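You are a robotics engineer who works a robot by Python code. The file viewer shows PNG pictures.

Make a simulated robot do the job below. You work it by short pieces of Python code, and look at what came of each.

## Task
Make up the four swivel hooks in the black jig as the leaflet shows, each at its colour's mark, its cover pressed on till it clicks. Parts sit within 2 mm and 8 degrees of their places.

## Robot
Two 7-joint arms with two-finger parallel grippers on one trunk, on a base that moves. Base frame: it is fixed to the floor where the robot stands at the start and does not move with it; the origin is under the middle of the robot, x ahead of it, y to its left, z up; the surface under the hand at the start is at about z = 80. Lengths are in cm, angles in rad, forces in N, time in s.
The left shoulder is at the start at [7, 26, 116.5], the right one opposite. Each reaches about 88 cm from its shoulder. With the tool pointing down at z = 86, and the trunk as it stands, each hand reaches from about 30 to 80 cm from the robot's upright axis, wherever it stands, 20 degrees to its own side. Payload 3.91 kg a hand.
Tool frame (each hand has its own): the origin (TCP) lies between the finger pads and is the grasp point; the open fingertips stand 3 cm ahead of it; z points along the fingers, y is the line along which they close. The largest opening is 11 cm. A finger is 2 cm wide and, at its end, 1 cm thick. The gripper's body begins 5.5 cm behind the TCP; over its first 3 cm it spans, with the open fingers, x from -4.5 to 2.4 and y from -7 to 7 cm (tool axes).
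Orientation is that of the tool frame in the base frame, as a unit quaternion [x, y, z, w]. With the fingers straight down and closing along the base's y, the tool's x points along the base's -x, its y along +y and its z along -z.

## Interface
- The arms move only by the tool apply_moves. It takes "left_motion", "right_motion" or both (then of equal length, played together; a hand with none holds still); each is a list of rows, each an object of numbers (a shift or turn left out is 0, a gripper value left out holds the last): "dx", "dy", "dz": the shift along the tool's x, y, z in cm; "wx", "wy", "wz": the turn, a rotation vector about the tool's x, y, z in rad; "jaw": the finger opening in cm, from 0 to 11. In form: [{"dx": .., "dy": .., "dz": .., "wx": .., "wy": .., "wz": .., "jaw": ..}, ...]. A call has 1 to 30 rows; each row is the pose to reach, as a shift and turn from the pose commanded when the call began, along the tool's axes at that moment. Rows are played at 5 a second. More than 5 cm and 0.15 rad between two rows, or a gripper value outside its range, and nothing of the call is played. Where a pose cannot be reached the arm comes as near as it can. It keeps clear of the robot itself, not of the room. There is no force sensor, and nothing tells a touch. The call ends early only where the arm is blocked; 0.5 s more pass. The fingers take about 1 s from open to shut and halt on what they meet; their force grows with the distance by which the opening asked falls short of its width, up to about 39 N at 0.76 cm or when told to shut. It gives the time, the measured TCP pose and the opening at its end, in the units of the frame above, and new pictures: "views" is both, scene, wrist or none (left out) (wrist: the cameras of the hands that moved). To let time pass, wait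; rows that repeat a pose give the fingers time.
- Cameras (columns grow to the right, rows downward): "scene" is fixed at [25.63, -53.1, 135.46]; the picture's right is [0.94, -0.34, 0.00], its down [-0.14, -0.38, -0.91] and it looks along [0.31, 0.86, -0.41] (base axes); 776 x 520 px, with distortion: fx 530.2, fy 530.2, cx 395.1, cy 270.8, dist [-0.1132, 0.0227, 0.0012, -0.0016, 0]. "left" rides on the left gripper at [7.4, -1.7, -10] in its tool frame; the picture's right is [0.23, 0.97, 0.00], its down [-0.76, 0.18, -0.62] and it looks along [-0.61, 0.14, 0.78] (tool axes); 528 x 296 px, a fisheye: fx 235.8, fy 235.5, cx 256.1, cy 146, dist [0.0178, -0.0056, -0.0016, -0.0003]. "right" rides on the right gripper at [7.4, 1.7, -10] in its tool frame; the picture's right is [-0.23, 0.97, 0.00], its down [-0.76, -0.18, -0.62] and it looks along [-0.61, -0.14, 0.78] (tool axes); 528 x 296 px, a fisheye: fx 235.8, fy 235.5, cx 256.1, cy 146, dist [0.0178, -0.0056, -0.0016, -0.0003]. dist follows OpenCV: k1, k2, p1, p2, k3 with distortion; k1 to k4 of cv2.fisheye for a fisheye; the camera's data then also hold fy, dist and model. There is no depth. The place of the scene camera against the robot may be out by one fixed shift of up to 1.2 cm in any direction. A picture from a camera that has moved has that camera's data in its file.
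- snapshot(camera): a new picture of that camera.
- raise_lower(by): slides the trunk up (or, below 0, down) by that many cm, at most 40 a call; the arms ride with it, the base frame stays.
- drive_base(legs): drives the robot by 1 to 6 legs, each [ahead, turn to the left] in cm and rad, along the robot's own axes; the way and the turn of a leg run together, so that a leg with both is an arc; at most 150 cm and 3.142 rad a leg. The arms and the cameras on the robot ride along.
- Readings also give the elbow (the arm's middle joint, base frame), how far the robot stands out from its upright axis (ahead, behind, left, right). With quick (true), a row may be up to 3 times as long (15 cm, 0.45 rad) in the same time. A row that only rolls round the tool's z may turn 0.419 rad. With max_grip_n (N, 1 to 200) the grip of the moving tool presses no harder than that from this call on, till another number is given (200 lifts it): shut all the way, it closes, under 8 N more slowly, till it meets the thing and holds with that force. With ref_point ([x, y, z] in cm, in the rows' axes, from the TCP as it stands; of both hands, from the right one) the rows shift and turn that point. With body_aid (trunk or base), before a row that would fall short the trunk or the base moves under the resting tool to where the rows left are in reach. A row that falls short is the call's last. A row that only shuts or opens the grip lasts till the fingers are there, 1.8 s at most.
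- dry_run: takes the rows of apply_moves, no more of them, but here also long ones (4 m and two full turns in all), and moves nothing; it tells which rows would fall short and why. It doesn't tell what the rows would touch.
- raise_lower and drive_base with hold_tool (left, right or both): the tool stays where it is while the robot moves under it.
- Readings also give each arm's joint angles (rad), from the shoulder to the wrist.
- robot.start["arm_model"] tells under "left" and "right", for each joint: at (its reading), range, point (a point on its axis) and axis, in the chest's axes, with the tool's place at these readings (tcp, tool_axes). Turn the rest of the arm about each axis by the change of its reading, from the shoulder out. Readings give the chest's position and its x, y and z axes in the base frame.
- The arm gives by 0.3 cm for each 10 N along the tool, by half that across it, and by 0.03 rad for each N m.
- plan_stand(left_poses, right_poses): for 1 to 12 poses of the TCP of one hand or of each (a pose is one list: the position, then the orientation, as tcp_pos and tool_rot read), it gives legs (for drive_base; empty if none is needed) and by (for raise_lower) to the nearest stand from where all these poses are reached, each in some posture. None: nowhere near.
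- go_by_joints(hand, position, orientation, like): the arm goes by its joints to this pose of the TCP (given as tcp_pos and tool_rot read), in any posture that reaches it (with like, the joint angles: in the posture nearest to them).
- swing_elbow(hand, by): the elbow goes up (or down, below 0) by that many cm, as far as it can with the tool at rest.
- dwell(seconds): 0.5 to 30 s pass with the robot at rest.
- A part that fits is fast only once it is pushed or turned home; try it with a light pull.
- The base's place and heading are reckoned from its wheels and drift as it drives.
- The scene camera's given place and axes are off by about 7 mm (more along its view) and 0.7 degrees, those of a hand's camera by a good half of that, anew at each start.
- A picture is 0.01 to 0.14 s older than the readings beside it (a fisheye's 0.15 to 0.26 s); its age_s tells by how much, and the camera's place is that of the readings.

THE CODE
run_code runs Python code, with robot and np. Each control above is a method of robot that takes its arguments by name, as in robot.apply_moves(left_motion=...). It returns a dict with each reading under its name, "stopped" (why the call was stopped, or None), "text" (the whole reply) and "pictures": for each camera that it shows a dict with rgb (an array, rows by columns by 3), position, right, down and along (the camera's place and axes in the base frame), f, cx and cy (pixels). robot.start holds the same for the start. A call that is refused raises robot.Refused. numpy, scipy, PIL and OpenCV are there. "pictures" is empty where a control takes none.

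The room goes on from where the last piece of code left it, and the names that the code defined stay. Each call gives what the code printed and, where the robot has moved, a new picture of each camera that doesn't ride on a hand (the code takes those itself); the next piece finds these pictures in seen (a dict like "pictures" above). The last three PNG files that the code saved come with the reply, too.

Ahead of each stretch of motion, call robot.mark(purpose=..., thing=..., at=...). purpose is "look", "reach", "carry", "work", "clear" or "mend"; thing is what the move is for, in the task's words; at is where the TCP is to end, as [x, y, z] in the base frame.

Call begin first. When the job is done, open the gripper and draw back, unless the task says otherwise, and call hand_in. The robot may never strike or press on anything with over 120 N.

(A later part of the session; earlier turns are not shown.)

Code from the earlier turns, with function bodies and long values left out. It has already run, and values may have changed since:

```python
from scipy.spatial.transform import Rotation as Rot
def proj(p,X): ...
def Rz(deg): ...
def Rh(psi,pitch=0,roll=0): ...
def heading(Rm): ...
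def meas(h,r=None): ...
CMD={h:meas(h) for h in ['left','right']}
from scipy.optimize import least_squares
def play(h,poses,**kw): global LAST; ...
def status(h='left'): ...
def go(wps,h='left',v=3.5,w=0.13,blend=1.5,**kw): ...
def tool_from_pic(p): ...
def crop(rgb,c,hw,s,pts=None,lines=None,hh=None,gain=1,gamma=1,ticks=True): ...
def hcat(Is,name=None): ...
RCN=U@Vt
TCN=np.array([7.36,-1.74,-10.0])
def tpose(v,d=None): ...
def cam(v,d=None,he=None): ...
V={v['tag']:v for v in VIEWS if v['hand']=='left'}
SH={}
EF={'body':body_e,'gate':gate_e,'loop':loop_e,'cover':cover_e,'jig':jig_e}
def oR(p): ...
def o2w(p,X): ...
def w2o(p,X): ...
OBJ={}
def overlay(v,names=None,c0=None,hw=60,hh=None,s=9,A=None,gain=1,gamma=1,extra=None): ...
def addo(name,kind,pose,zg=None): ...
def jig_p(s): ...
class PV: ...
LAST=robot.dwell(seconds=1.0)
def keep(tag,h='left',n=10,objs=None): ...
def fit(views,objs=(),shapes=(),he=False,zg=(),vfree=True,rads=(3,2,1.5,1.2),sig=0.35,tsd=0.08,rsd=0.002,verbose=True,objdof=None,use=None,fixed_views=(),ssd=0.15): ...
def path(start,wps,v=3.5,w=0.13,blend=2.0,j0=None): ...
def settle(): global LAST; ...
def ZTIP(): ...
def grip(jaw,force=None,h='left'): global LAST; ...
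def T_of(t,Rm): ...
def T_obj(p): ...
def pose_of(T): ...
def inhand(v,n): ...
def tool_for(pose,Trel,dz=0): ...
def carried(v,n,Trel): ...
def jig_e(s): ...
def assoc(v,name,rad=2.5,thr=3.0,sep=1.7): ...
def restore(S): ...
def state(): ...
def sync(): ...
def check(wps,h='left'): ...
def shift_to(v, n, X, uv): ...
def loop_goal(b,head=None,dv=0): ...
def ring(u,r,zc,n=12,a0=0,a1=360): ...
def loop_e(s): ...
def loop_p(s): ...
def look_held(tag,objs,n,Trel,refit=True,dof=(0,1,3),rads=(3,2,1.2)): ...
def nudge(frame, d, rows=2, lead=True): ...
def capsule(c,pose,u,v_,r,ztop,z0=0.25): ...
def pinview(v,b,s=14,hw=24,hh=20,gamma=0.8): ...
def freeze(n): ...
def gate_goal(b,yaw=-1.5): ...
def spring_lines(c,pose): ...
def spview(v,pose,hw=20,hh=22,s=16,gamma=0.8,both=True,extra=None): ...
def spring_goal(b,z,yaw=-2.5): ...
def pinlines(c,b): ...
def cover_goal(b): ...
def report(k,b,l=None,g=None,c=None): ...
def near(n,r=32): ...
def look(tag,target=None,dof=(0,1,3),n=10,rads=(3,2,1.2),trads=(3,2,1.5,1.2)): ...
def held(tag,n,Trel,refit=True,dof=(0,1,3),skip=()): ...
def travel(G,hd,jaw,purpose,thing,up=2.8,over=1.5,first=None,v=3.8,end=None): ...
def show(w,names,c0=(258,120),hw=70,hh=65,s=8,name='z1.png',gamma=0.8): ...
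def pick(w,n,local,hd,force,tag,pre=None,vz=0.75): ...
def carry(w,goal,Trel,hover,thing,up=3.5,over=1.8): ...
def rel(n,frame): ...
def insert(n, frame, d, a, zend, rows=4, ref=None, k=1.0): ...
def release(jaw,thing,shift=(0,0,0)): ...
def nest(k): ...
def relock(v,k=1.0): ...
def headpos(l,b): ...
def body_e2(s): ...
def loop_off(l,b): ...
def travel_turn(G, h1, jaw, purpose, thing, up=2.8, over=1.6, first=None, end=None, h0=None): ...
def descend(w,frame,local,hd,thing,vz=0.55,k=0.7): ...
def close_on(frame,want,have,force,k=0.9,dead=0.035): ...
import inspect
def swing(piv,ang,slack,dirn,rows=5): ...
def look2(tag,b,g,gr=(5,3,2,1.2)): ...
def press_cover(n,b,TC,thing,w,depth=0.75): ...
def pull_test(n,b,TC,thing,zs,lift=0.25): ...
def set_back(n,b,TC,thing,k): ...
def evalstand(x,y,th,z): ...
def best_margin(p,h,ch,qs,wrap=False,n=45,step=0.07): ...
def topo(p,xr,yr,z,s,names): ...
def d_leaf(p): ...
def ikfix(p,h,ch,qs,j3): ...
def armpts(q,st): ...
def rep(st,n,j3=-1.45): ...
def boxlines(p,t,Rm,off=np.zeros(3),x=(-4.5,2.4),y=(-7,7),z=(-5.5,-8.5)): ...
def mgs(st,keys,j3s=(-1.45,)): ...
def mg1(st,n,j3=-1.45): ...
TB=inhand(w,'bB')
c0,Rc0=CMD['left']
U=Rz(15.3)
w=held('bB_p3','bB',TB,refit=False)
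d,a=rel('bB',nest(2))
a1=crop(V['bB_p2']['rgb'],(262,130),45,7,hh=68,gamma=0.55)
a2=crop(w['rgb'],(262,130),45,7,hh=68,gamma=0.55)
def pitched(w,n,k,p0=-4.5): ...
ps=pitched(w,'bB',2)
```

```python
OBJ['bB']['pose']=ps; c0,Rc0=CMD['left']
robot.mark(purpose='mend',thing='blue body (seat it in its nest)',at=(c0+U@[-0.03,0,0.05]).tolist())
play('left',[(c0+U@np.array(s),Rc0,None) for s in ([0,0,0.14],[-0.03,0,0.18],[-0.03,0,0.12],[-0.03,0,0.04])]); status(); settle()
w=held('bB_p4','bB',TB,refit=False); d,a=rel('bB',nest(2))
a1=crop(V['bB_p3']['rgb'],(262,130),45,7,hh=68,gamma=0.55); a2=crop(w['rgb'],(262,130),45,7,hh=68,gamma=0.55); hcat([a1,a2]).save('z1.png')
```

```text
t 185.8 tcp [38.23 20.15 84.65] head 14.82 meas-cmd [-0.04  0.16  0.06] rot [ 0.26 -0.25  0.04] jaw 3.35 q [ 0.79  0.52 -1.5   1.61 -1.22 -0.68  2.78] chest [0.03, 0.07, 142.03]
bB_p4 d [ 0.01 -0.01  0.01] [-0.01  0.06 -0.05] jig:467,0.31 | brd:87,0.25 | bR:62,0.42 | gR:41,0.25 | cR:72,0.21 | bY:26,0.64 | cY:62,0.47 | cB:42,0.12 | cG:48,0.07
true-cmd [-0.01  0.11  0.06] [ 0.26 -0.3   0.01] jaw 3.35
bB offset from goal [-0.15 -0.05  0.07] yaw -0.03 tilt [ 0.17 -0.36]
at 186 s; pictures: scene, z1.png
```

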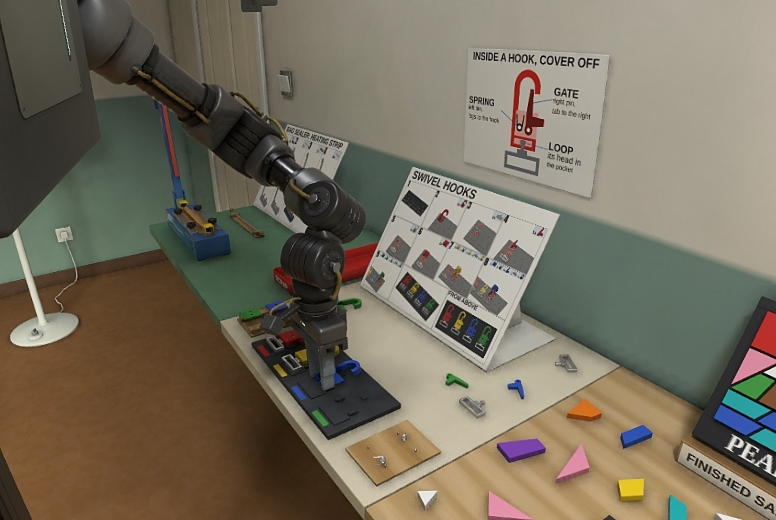

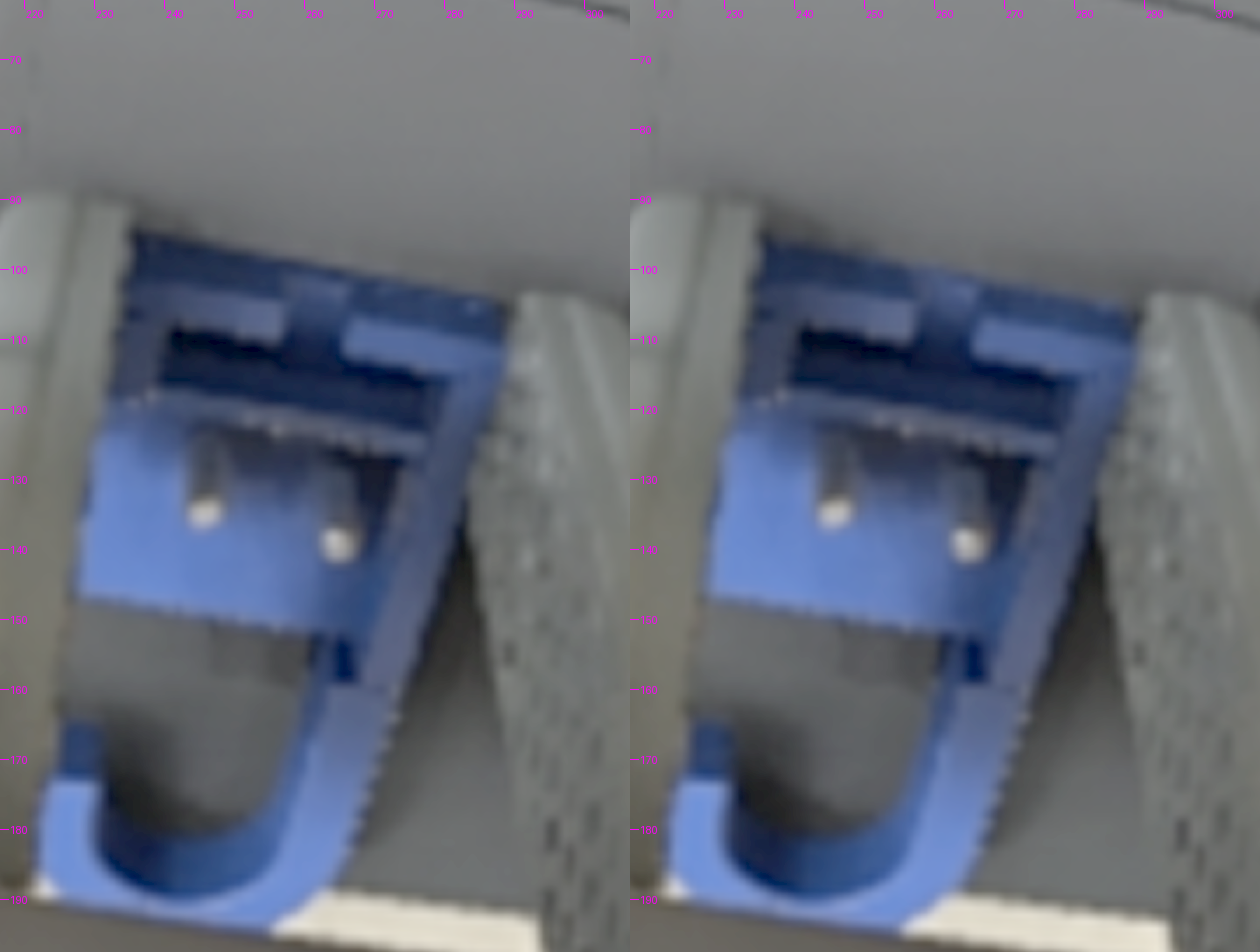

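```python
release(5.6,'blue body')
OBJ['bB']['pose']=nest(2).copy(); OBJ['bB']['pose'][:3]=o2w(nest(2),[-0.05,-0.03,0]); OBJ['bB']['zg']='nest'
w=look('bB_r','bB'); report(2,'bB')
show(w,['bB'],c0=(262,135),hw=65,hh=62,s=8,gamma=0.6)
```

```text
t 187.1 tcp [38.14 20.04 84.57] head 14.82 meas-cmd [-0.13  0.05 -0.02] rot [ 0.28 -0.36  0.04] jaw 5.53 q [ 0.79  0.52 -1.5   1.61 -1.22 -0.68  2.78] chest [0.05, 0.05, 142.02]
bB_r d [ 0.02 -0.03 -0.04] [ 0.03  0.07 -0.06] jig:488,0.37 | brd:86,0.24 | bR:51,0.45 | gR:38,0.28 | cR:78,0.17 | bY:10,0.27 | cY:36,0.34 | cB:42,0.14 | cG:48,0.10
true-cmd [-0.15  0.05 -0.06] [ 0.25 -0.3   0.  ] jaw 5.53
bB [37.77 19.98 81.15 15.21  0.    0.  ] moved [-0.02 -0.01  0.  ] -0.1 edges 158 / 164
body in nest [-0.07 -0.04  0.  ] -0.1
at 188 s; pictures: scene, z1.png
```

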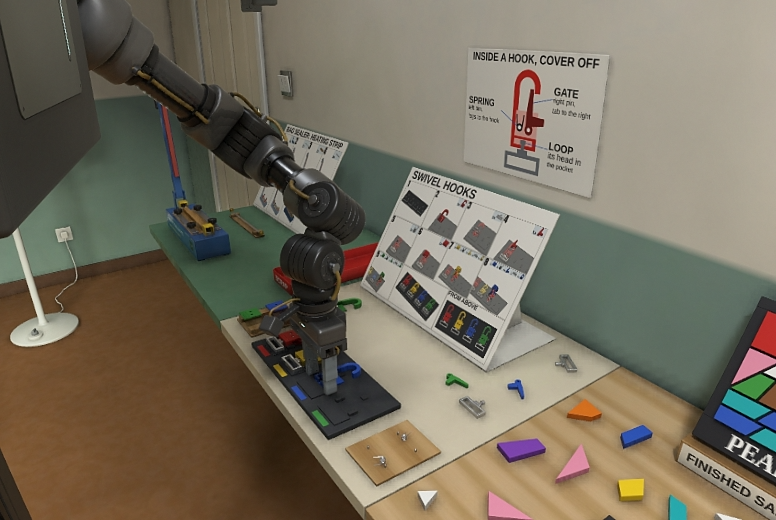

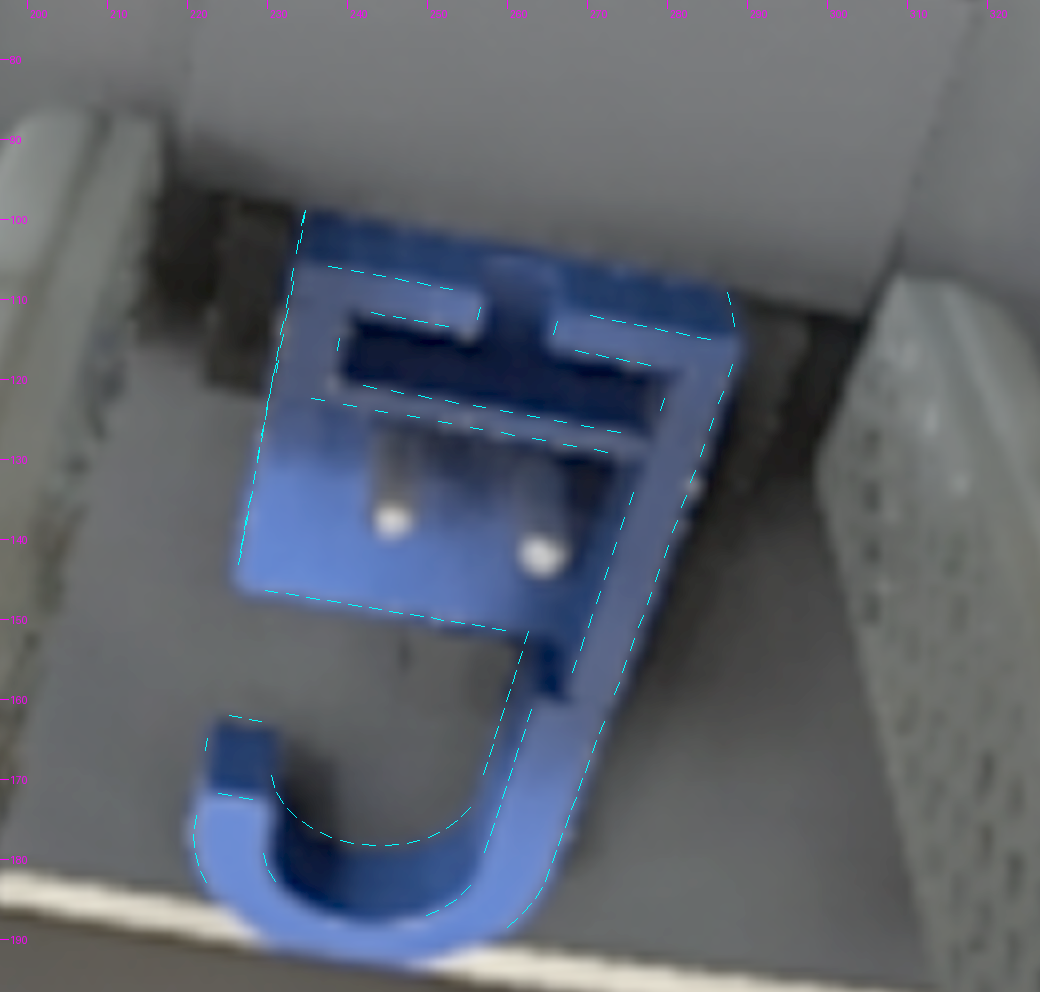

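```python
relock(w); c0,Rc0=CMD['left']
wps=[(c0+[0,0,1.5],Rc0,None,1.2),(c0+[0,1.0,4],12,None,2.6),(c0+[0,6,8],10,5.8,3.8)]
print(check(wps))
robot.mark(purpose='reach',thing='loop for the blue hook',at=[59.6,7.0,83.2])
go(wps,max_grip_n=200)
print(LAST['robot x, y, heading'])
LAST=robot.drive_base(legs=[[0,-0.975],[32.6,0],[0,0.672]])
print(LAST['text'])
```

```text
True
t 190.1 tcp [38.14 26.02 92.45] head 10.21 meas-cmd [ 0.02 -0.02 -0.08] rot [0.11 0.01 0.21] jaw 5.82 q [ 1.    0.7  -1.63  1.9  -1.29 -0.55  2.88] chest [0.07, -0.04, 141.97]
[-0.3, -0.28, 0.006]
clock: 196.7
left_tcp_pos: [61.88, -12.08, 92.46]
left_tool_rot: [0.055, 0.998, 0.0, -0.001]
left_gripper_width: 5.82
left_joint angles: [1.004, 0.703, -1.627, 1.906, -1.292, -0.541, 2.885]
left_elbow: [63.28, 10.53, 125.32]
right_tcp_pos: [49.22, -31.96, 140.31]
right_tool_rot: [0.143, 0.99, 0.0, 0.0]
right_gripper_width: 11.0
right_joint angles: [2.313, -0.037, -1.438, 1.97, -1.309, 0.709, -2.555]
right_elbow: [45.13, -56.81, 167.72]
trunk travel left (down, up): [-93.0, 1.0]
robot x, y, heading: [17.97, -26.09, -0.285]
stands out: [48.3, 28.4, 54.7, 32.3]
chest position: [18.09, -26.37, 141.87]
chest axes: [[0.9589, -0.2838, -0.0002], [0.2838, 0.9589, 0.0006], [0.0, -0.0006, 1.0]]
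at 197 s; pictures: scene
```

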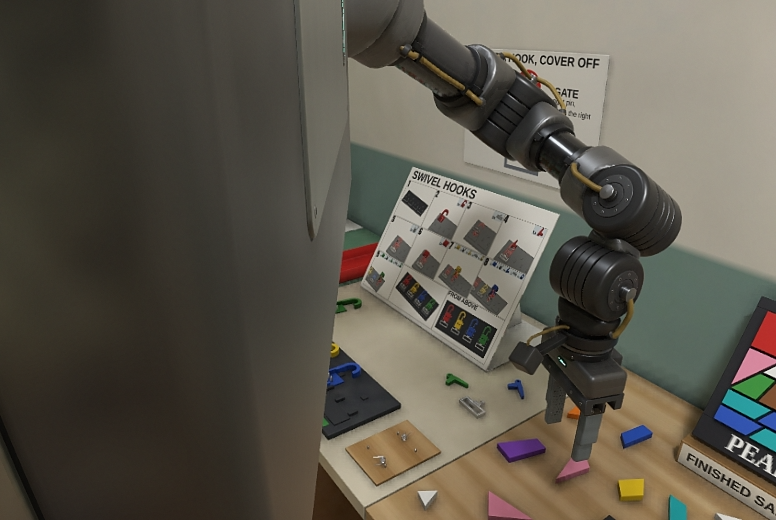

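```python
CMD['left']=meas('left'); CMD['right']=meas('right')
w=keep('mv1',objs=['jig','brd','gG','bB','l2','bY','cY'],n=10); w['occ']=[]
overlay(w,w['objs']+['gB','l4'],c0=(400,110),hw=125,hh=110,s=5,gamma=0.8).save('z1.png')
```

```text
at 197 s; pictures: z1.png
```

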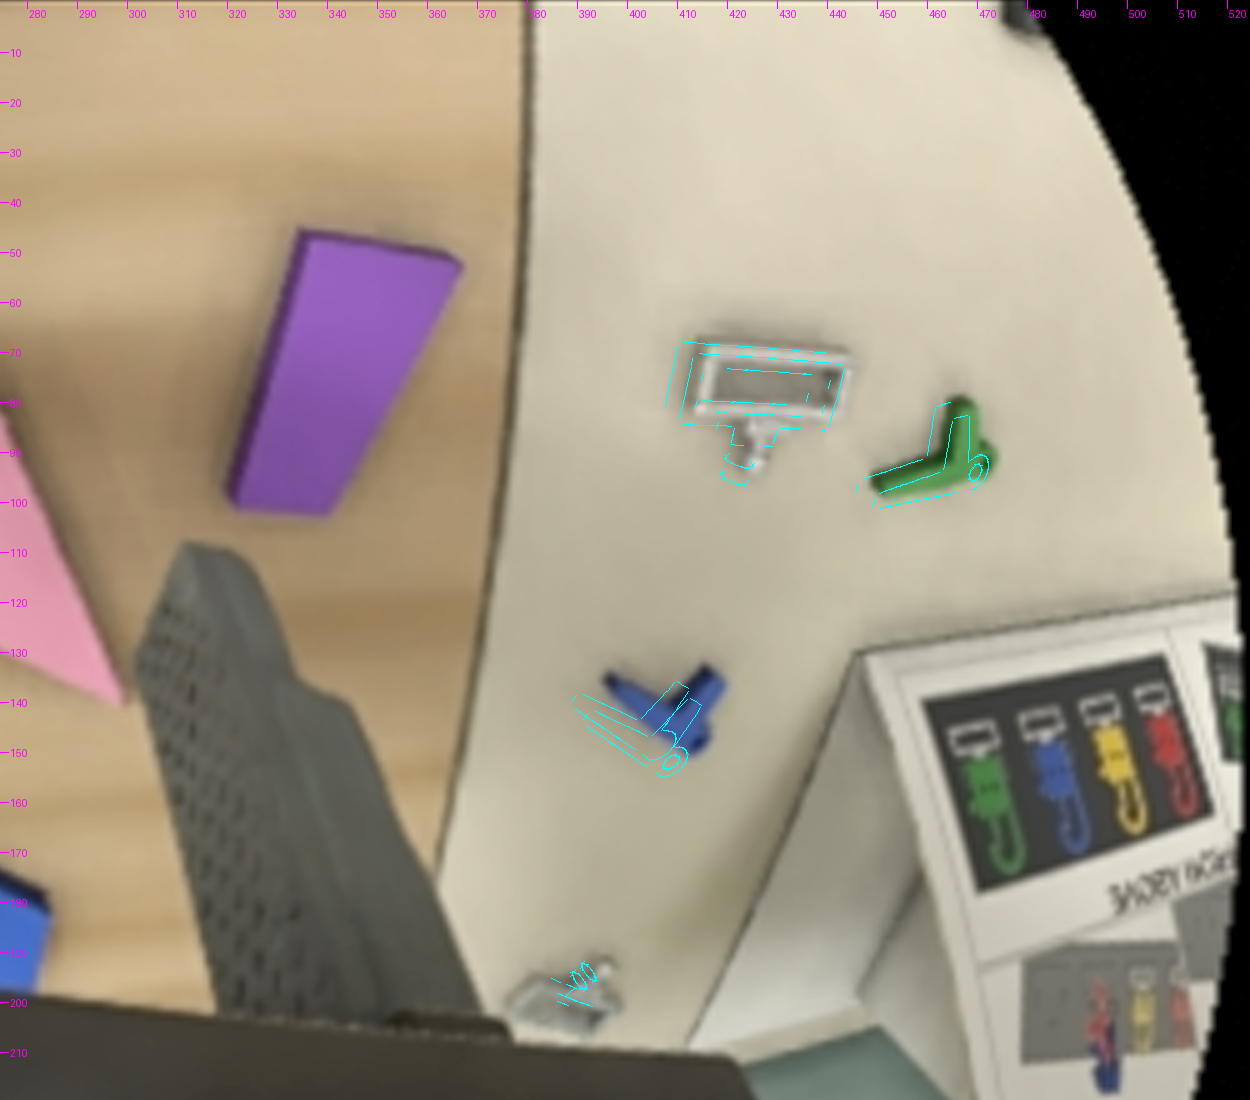

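```python
ODO=dict(R=np.eye(3),t=np.zeros(3))
def set_prior(v):
    R2=RCN.T@tool_from_pic(v); R2=R2.T
    Rm=Rot.from_matrix([v['R'],R2]).mean().as_matrix()
    t=(v['tcp']+(v['position']-Rm@TCN))/2
    v['traw']=t; v['Rraw']=Rm
    v['t0']=ODO['R']@t+ODO['t']; v['R0']=ODO['R']@Rm; v.setdefault('d',np.zeros(6))
def fit_odo(v,names,yaw=True,rads=(5,4,3,2,1.5,1.2)):
    # planar shift (and turn) of the wheel frame that best ties this view to the known things
    for rad in rads:
        B=[(n,assoc(v,n,rad)) for n in names]; B=[(n,a) for n,a in B if a is not None and len(a)>=4]
        t0,R0_=tpose(v); 
        def f(x):
            d=v['d'].copy(); vv=dict(v); vv['d']=d+[x[0],x[1],x[3],0,0,x[2]]; c=cam(vv); out=[]
            for n,a in B:
                o=OBJ[n]; E=EF[o['kind']](SH[o['kind']])[:,:3]; uv=proj(c,o2w(o['pose'],E[a[:,0].astype(int)])); out.append(((uv-a[:,1:3])*a[:,3:5]).sum(1)*a[:,5])
            return np.r_[np.concatenate(out),(v['d'][5]+x[2])/(0.02 if yaw else 1e-4)*0.5,(v['d'][2]+x[3])/0.08*0.5]
        x=least_squares(f,np.zeros(4),loss='soft_l1',f_scale=max(0.4,rad/3),x_scale=[1,1,0.02,1]).x
        v['d']+=[x[0],x[1],x[3],0,0,x[2]]
    print('odo fit',v['d'][:3],np.degrees(v['d'][3:]),[(n,len(a)) for n,a in B])
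def absorb(v):
    t,Rm=tpose(v); Q=Rz(np.degrees(v['d'][5]))@ODO['R']; tt=t-Q@v['traw']; tt[2]=0
    ODO['R']=Q; ODO['t']=tt; d=v['d'].copy(); d[[0,1,5]]=0; v['d'][:]=d; set_prior(v); print('ODO',ODO['t'],np.degrees(np.arctan2(Q[1,0],Q[0,0])))
set_prior(w); fit_odo(w,['gG','l2'],yaw=False); absorb(w)
t,Rm=tpose(w); CMD['left']=(t,Rh(heading(Rm)))
p=OBJ['l2']['pose']; G=o2w(p,[0,0,2.0+ZTIP()]); c0=CMD['left'][0]
wps=[(G+(c0-G)*[0.12,0.12,0]+[0,0,2.2],p[3]-1,5.8,3.8),(G,p[3],None,1.6)]
if check(wps):
    robot.mark(purpose='reach',thing='loop for the blue hook',at=(G-[0,0,1.85]).tolist())
    go(wps); settle()
    w=keep('l2_h0',objs=['jig','brd','gG','bB','bG'],n=10); w['occ']=[]
    overlay(w,w['objs']+['l2','gB'],c0=(300,110),hw=215,hh=110,s=3,gamma=0.8).save('z1.png')
```

```text
odo fit [ 0.3  -0.45  0.16] [ 0.  0. -0.] [('gG', 65), ('l2', 132)]
ODO [ 0.3  -0.45  0.  ] -0.00022177914820558606
t 198.8 tcp [59.46  7.46 84.91] head 11.48 meas-cmd [-0.12  0.44 -0.17] rot [ 0.1   0.13 -0.23] jaw 5.82 q [ 0.71  1.11 -1.63  1.76 -0.76 -0.48  2.51] chest [18.05, -26.14, 142.09]
at 199 s; pictures: scene, z1.png
```

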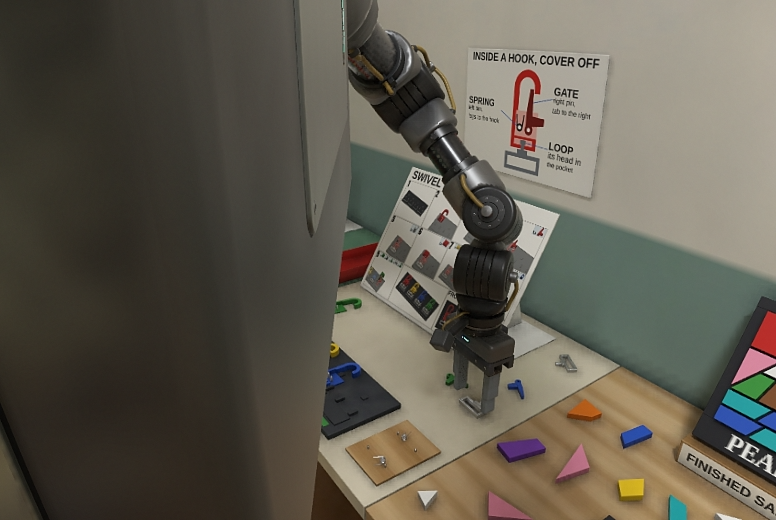

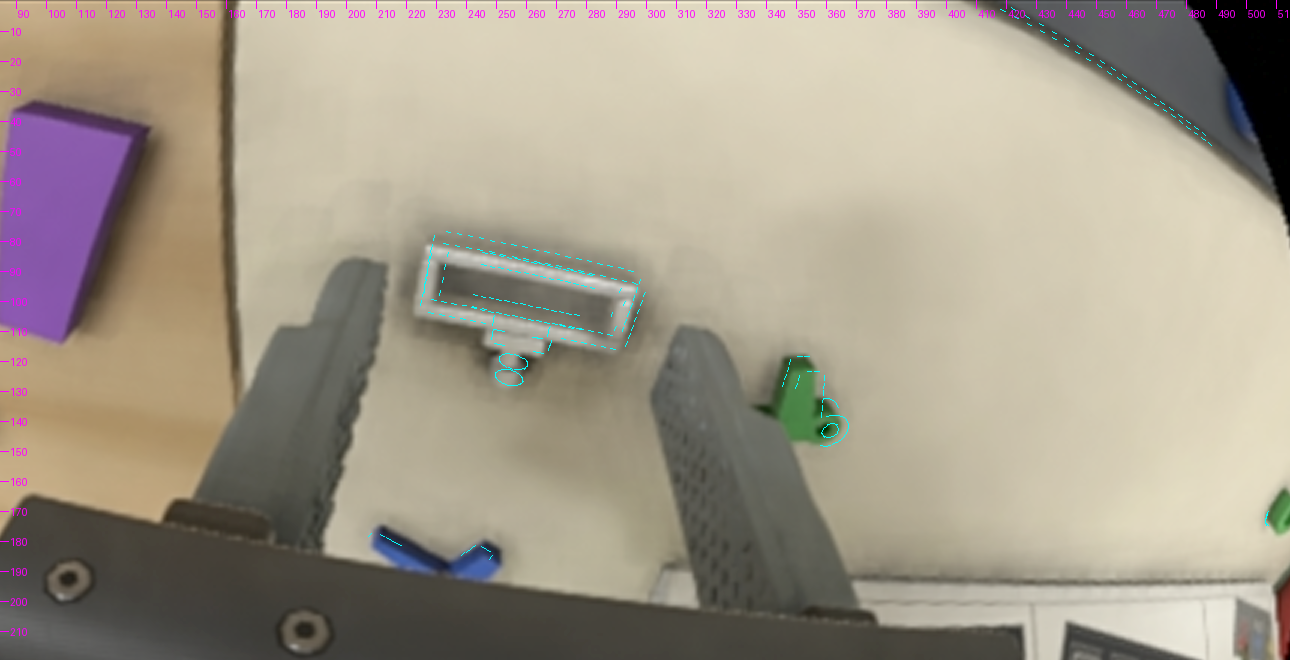

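```python
fit_odo(w,['jig','gG','l2'],yaw=False,rads=(4,3,2,1.5,1.2)); absorb(w)
w=look('l2_h','l2'); p=OBJ['l2']['pose']; print(w2o(p,tpose(w)[0]),heading(tpose(w)[1])-p[3])
show(w,['l2','gG'],c0=(290,110),hw=90,hh=50,s=7)
for t in ['l1_h','l1_c','l3_h','l3_c']:
    v=V[t]; print(t,tpose(v)[0][2]-80.21-ZTIP(),v['d'][:3])
```

```text
odo fit [-0.17  0.13  0.1 ] [ 0.  0. -0.] [('gG', 33), ('l2', 154)]
ODO [ 0.13 -0.32  0.  ] -0.0012087774890840704
l2_h d [ 0.13  0.18 -0.06] [ 0.   -0.01 -0.04] jig:11,0.26 | gG:37,0.19
true-cmd [ 0.21  0.21 -0.18] [ 0.1   0.11 -0.14] jaw 5.82
l2 [59.63  7.17 80.21 11.89  0.    0.  ] moved [0.09 0.14 0.  ] 0.18 edges 133 / 138
[0.16 0.03 4.69] -0.3226118339638777
l1_h 1.787532979744431 [ 0.01 -0.05 -0.02]
l1_c 0.17950659630428323 [ 0.13 -0.03  0.06]
l3_h 1.5090718032284416 [ 0.02 -0.04 -0.  ]
l3_c 0.2772060491853283 [-0.01  0.01  0.03]
at 199 s; pictures: z1.png
```

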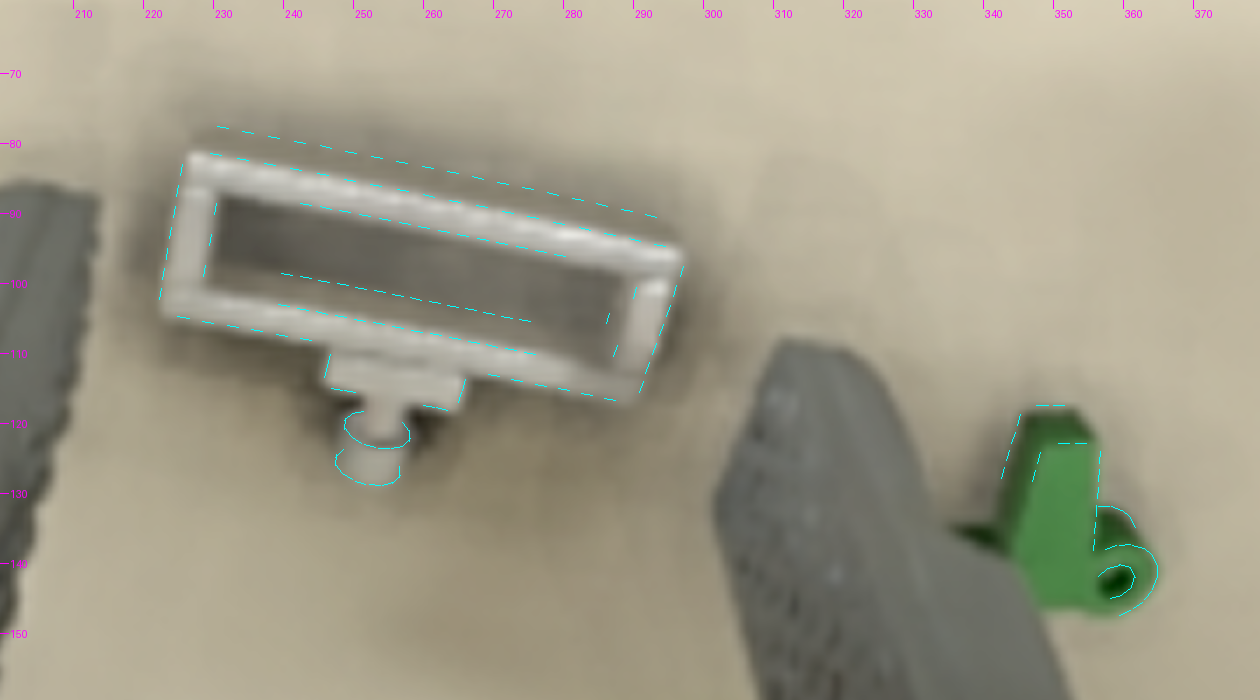

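```python
w,TL=pick(w,'l2',[0,0,0.22],p[3],14,('l2_c','loop for the blue hook'))
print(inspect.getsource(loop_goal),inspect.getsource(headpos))
show(w,['l2'],c0=(262,110),hw=70,hh=45,s=8,name='z2.png')
if 4.6<w['jaw']<4.95:
    goal=loop_goal('bB')
    ok=carry(w,goal,TL,1.35,'loop for the blue hook',up=3.4,over=1.6)
    w=keep('l2_p0',objs=['jig','bB','bY','cY','cR','bR','brd'],n=10); w['occ']=['l2']; carried(w,'l2',TL)
    overlay(w,w['objs']+['l2'],c0=(280,120),hw=160,hh=100,s=4,gamma=0.7).save('z1.png')
```

```text
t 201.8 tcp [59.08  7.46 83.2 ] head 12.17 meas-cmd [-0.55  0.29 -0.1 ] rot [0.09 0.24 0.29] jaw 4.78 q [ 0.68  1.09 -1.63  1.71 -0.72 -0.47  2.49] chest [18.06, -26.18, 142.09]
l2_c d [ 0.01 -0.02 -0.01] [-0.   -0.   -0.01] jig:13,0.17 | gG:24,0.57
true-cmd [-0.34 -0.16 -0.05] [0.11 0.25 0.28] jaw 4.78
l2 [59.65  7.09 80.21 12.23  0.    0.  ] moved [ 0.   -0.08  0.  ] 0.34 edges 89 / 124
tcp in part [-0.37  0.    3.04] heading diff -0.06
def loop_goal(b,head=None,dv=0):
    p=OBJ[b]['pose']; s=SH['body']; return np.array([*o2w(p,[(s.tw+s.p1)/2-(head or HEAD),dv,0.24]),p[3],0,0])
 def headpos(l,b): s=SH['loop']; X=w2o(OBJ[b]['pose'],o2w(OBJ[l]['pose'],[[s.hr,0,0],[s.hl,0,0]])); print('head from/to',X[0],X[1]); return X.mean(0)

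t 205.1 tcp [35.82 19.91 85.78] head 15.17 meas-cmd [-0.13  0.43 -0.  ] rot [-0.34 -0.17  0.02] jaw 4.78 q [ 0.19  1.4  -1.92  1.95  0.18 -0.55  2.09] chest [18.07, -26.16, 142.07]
at 206 s; pictures: scene, z2.png, z1.png
```

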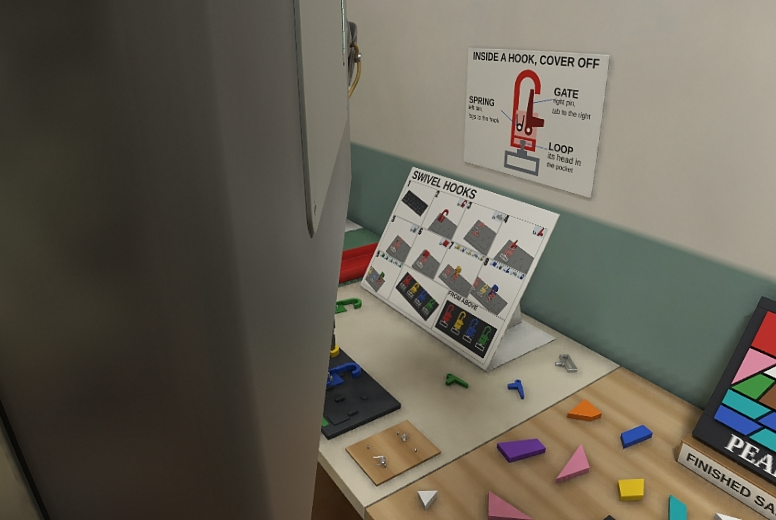

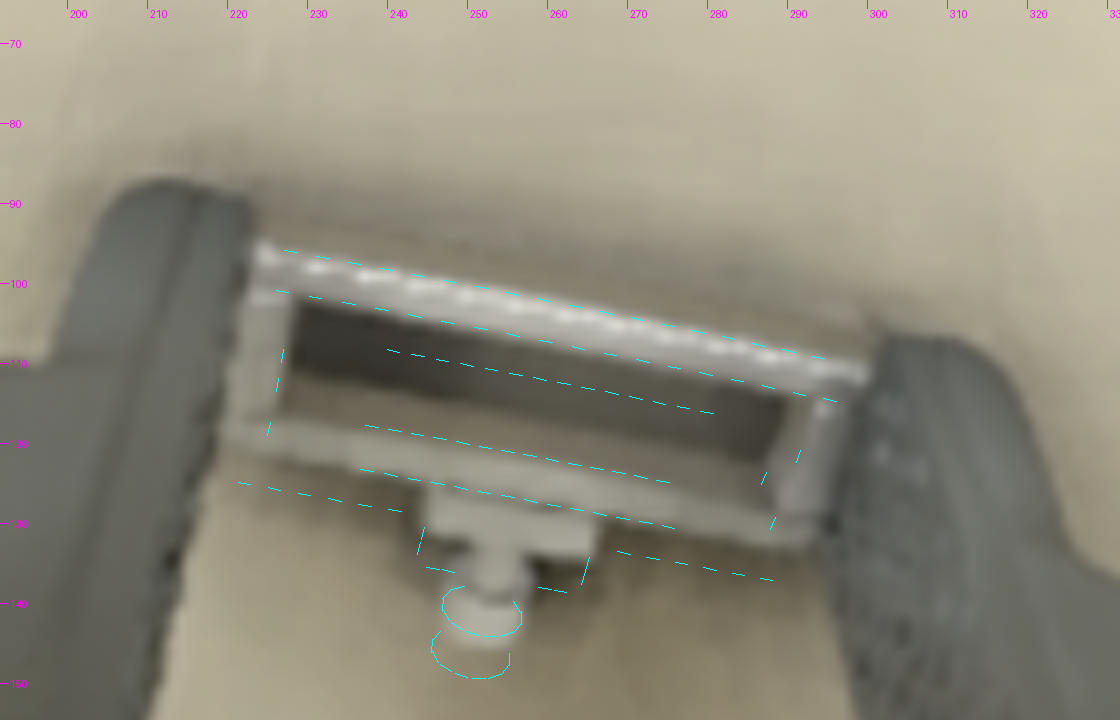

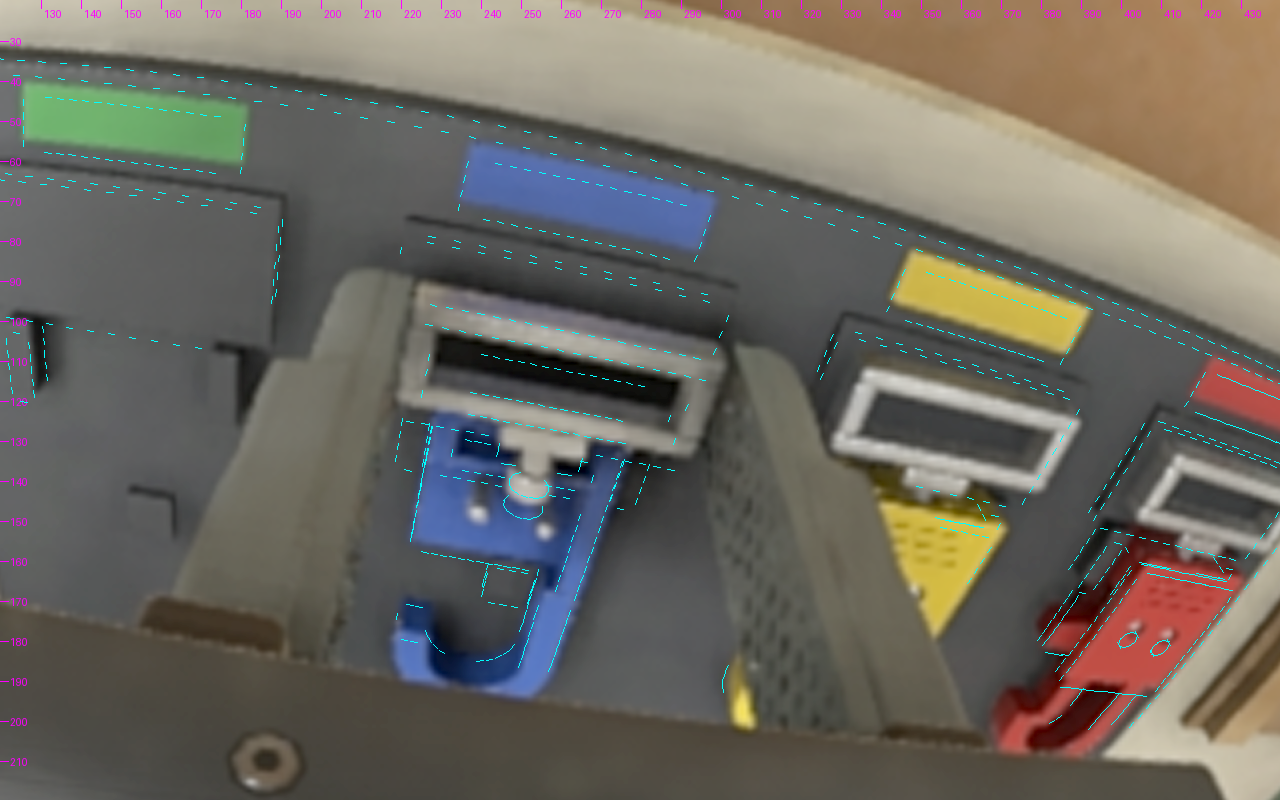

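```python
w['d'][:3]+=Rz(15.3)@[0.3,0,0]
fit_odo(w,['jig','bB','cY','cR'],yaw=True,rads=(3,2,1.5,1.2)); absorb(w)
TL[:3,3]+=[0.32,0,0]
w=held('l2_p1','l2',TL); TL=inhand(w,'l2'); print(TL)
d,a,X=loop_off('l2','bB')
show(w,['l2','bB','jig'],c0=(262,125),hw=80,hh=70,s=7,gamma=0.7)
```

```text
odo fit [0.27 0.08 0.01] [ 0.    0.   -0.27] [('jig', 458), ('bB', 110), ('cY', 16), ('cR', 72)]
ODO [ 0.31 -0.08  0.  ] -0.275226658273912
l2_p1 d [-0.   -0.    0.02] [ 0.02 -0.03  0.02] jig:440,0.29 | brd:107,0.26 | bR:38,0.55 | gR:39,0.29 | cR:73,0.40 | bY:8,1.52 | bB:110,0.22 | cY:17,0.31 | cB:28,0.13 | cG:53,0.11
true-cmd [ 0.26  0.16 -0.02] [-0.24 -0.2  -0.16] jaw 4.78
slip in grip [-0.02 -0.    0.  ] [0.01 0.   0.  ] edges 122 / 124
[[-1.    0.    0.   -0.04]
 [ 0.    1.    0.   -0.01]
 [-0.    0.   -1.    3.04]
 [ 0.    0.    0.    1.  ]]
head from/to [0.38 0.06 1.58] [0.83 0.06 1.58]
head offset [-0.04  0.06  1.3 ] yaw -0.14
at 206 s; pictures: z1.png
```

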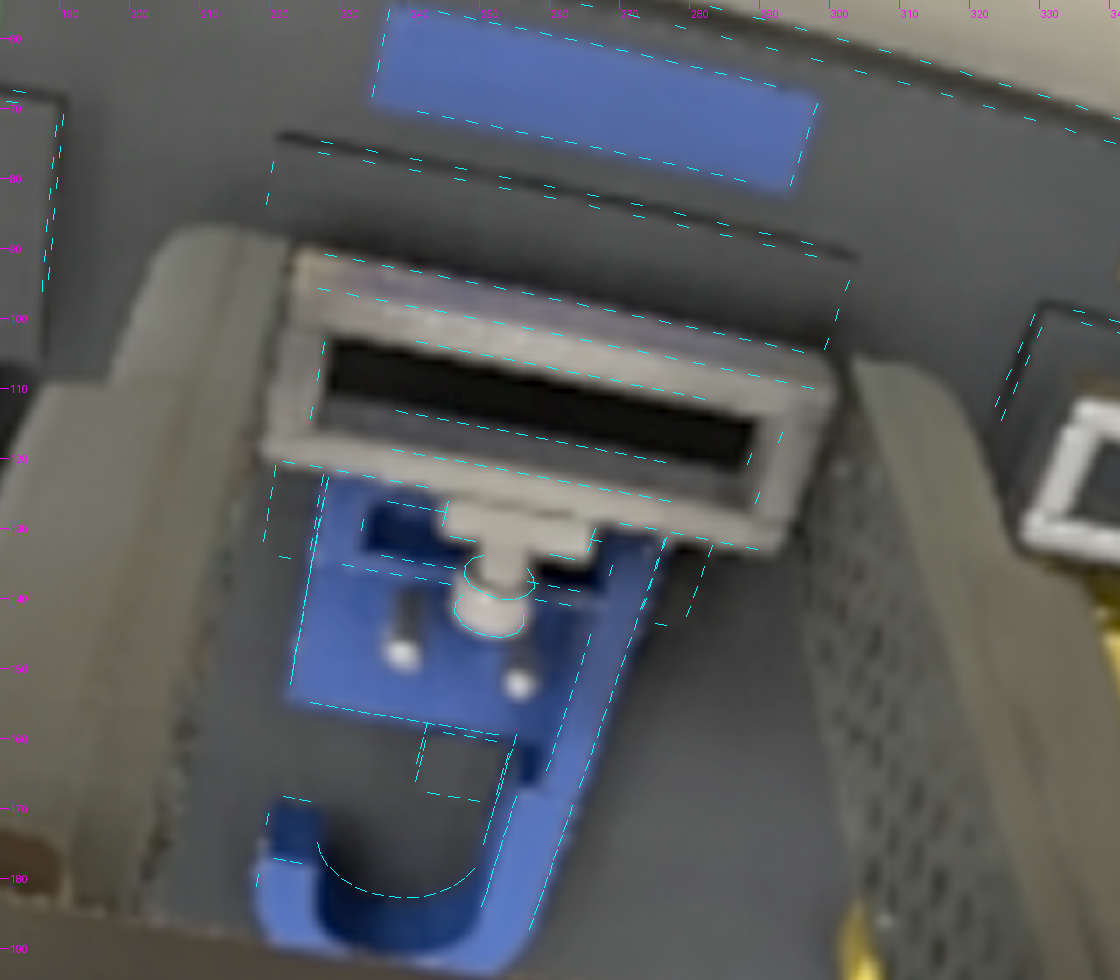

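```python
pb=OBJ['bB']['pose']
robot.mark(purpose='carry',thing='loop for the blue hook',at=(CMD['left'][0]-[0,0,d[2]]).tolist())
insert('l2',pb,d*[1.0,0.85,1],a,0.75,rows=3,ref=X)
w=held('l2_p2','l2',TL); d,a,X=loop_off('l2','bB')
show(w,['l2','bB'],c0=(258,130),hw=50,hh=45,s=10,gamma=0.7)
```

```text
t 206.6 tcp [35.91 19.94 85.31] head 15.17 meas-cmd [-0.1   0.5   0.08] rot [-0.34 -0.17 -0.12] jaw 4.78 q [ 0.19  1.39 -1.92  1.94  0.18 -0.54  2.09] chest [18.05, -26.17, 142.07]
l2_p2 d [-0.02 -0.    0.01] [0.07 0.   0.09] jig:434,0.31 | brd:106,0.23 | bR:35,0.50 | gR:34,0.20 | cR:74,0.29 | bY:9,0.60 | bB:115,0.25 | cY:16,0.34 | cB:25,0.16 | cG:50,0.15
true-cmd [0.26 0.26 0.12] [-0.22 -0.22 -0.31] jaw 4.78
slip in grip [-0. -0. -0.] [-0.03  0.    0.  ] edges 121 / 124
head from/to [0.45 0.1  1.17] [0.91 0.1  1.17]
head offset [0.03 0.1  0.89] yaw -0.18
at 207 s; pictures: scene, z1.png
```

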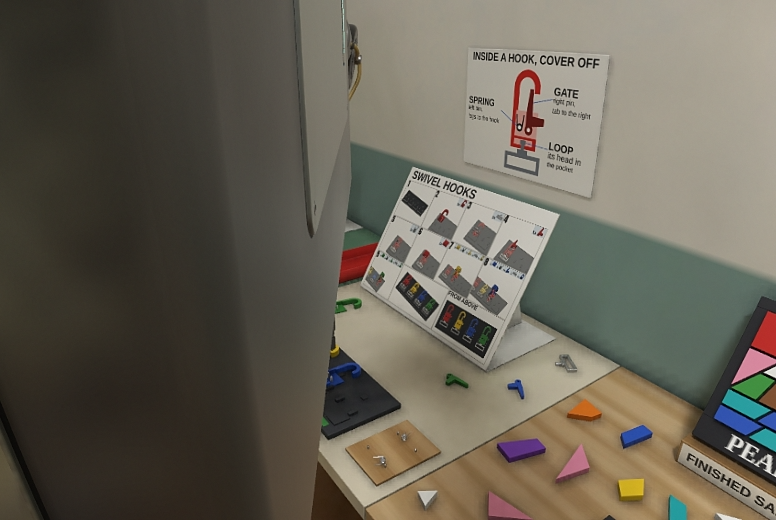

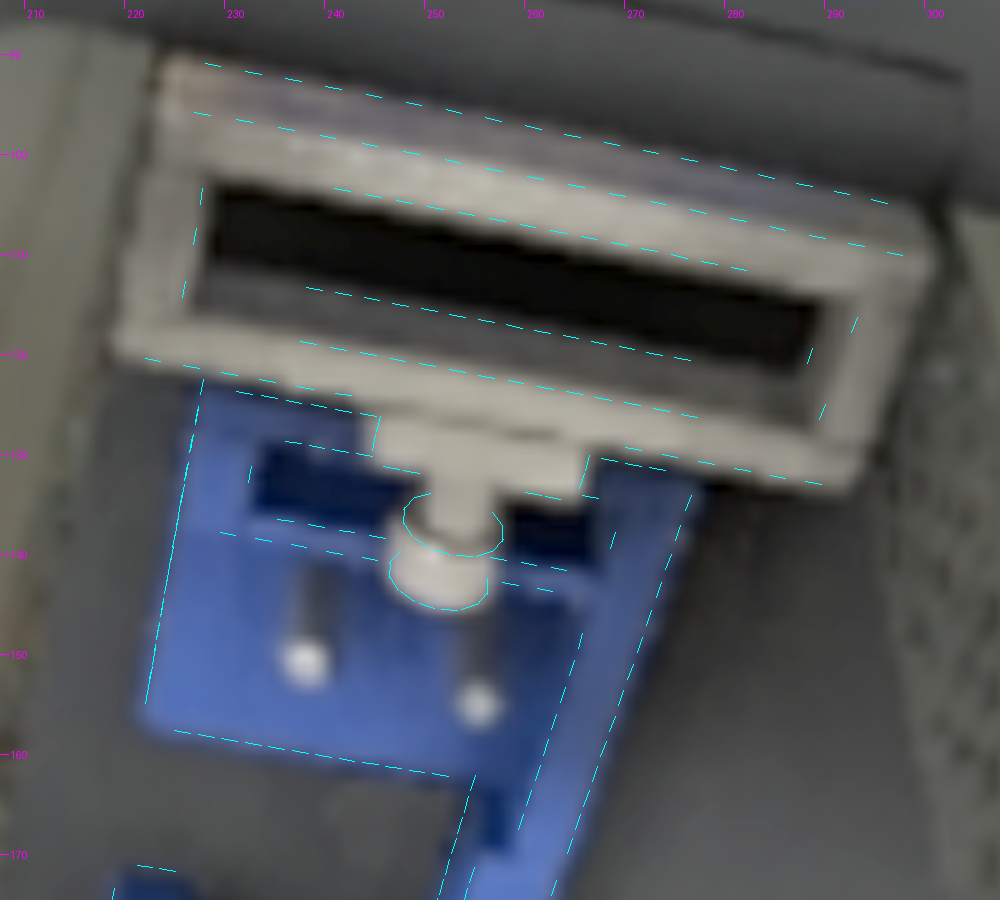

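```python
insert('l2',pb,d*[0.7,0.9,1],a,0.0,rows=4,ref=X)
w=held('l2_p3','l2',TL); d,a,X=loop_off('l2','bB')
show(w,['l2','bB'],c0=(258,130),hw=50,hh=45,s=10,gamma=0.7)
```

```text
t 208.1 tcp [35.88 19.77 84.49] head 15.17 meas-cmd [-0.13  0.43  0.14] rot [-0.34 -0.17 -0.3 ] jaw 4.78 q [ 0.18  1.36 -1.91  1.91  0.18 -0.54  2.1 ] chest [17.95, -26.21, 142.14]
l2_p3 d [-0.04  0.04 -0.  ] [ 0.08 -0.06  0.02] jig:478,0.37 | brd:104,0.29 | bR:19,0.36 | gR:30,0.39 | cR:74,0.23 | bY:8,0.63 | bB:121,0.31 | cY:17,0.46 | cB:19,0.18 | cG:50,0.09
true-cmd [0.26 0.21 0.24] [-0.19 -0.21 -0.47] jaw 4.78
slip in grip [0.01 0.01 0.  ] [-0.23  0.    0.  ] edges 117 / 120
head from/to [ 0.42 -0.04  0.4 ] [ 0.88 -0.04  0.4 ]
head offset [ 0.   -0.04  0.12] yaw -0.36
at 209 s; pictures: scene, z1.png
```

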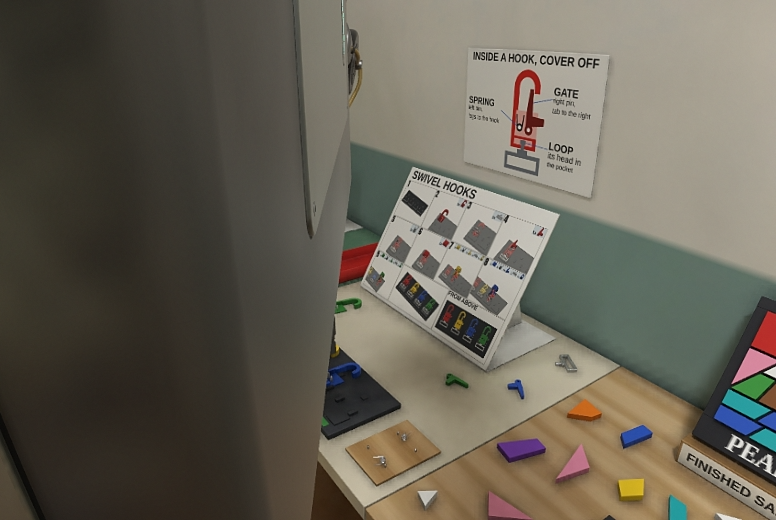

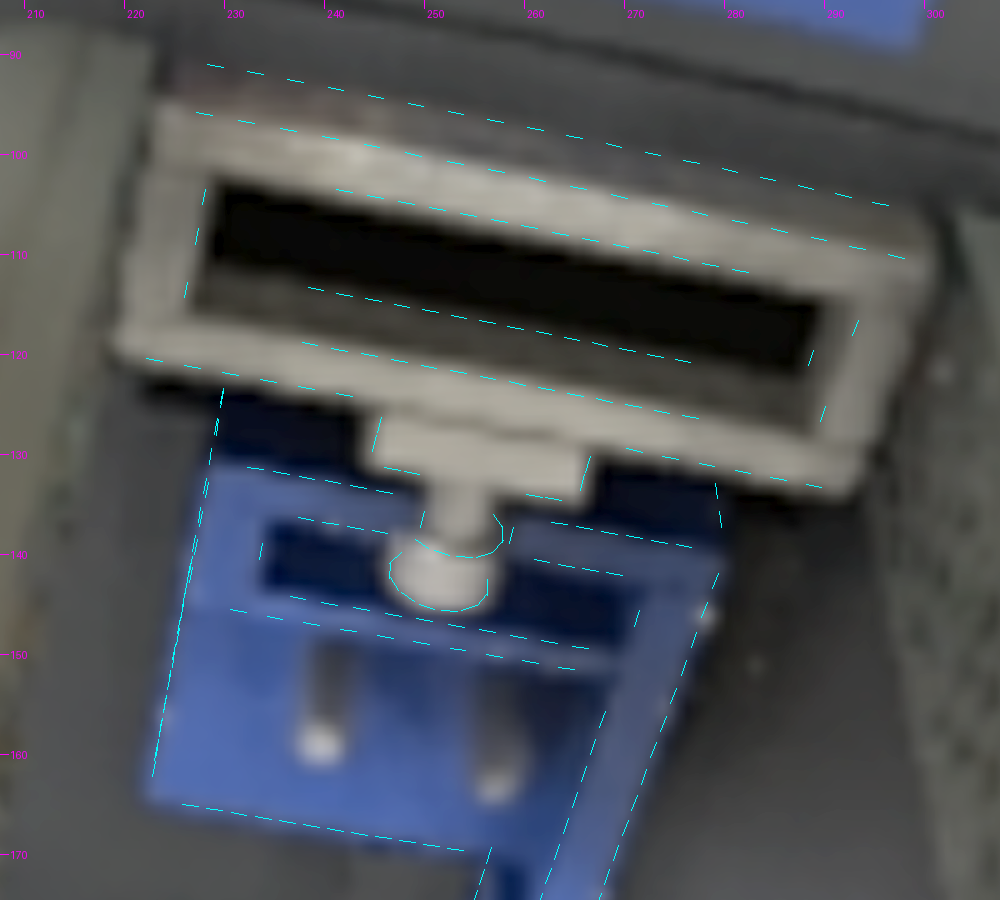

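```python
release(5.7,'loop for the blue hook',shift=[0,0,-0.04])
OBJ['l2']['pose'][2]=OBJ['l3']['pose'][2]; OBJ['l2']['pose'][4:]=0; OBJ['l2']['zg']=OBJ['l3']['zg']
w=look('l2_r','l2',trads=(2,1.5,1.2)); report(2,'bB','l2')
show(w,['l2','bB'],c0=(258,125),hw=55,hh=50,s=9,gamma=0.7)
v=V['mv1']; v['objs']=['gG','gB']; OBJ['gB']['pose'][:2]+=[-0.4,0.4]
fit([v],objs=['gB'],rads=(4,3,2,1.5,1.2),vfree=False,use=['gB'])
overlay(v,['gB','gG'],c0=(435,120),hw=50,hh=45,s=9).save('z2.png')
```

```text
t 209.4 tcp [35.9  19.94 84.44] head 15.17 meas-cmd [-0.11  0.6   0.13] rot [-0.34 -0.17 -0.3 ] jaw 5.69 q [ 0.18  1.36 -1.91  1.91  0.18 -0.54  2.1 ] chest [18.0, -26.13, 141.95]
l2_r d [-0.05 -0.07 -0.04] [ 0.14 -0.04  0.08] jig:480,0.37 | brd:97,0.26 | bR:20,0.64 | gR:26,0.27 | cR:75,0.21 | bY:9,1.17 | bB:118,0.35 | cY:11,0.65 | cB:12,0.13 | cG:49,0.13
true-cmd [0.25 0.21 0.08] [-0.18 -0.22 -0.46] jaw 5.69
l2 [36.4  19.59 81.4  14.89  0.    0.  ] moved [0.09 0.01 0.  ] 0.04 edges 132 / 134
body in nest [-0.07 -0.04  0.  ] -0.1
loop head [ 0.74 -0.02  0.25] -0.3
mv1 d [0.   0.   0.16] [0. 0. 0.] gB:65,0.16
gB [  69.828   10.123   80.208 -108.22     0.       0.   ] sd [0.036 0.037 0.    0.952 0.    0.   ]
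at 210 s; pictures: scene, z1.png, z2.png
```

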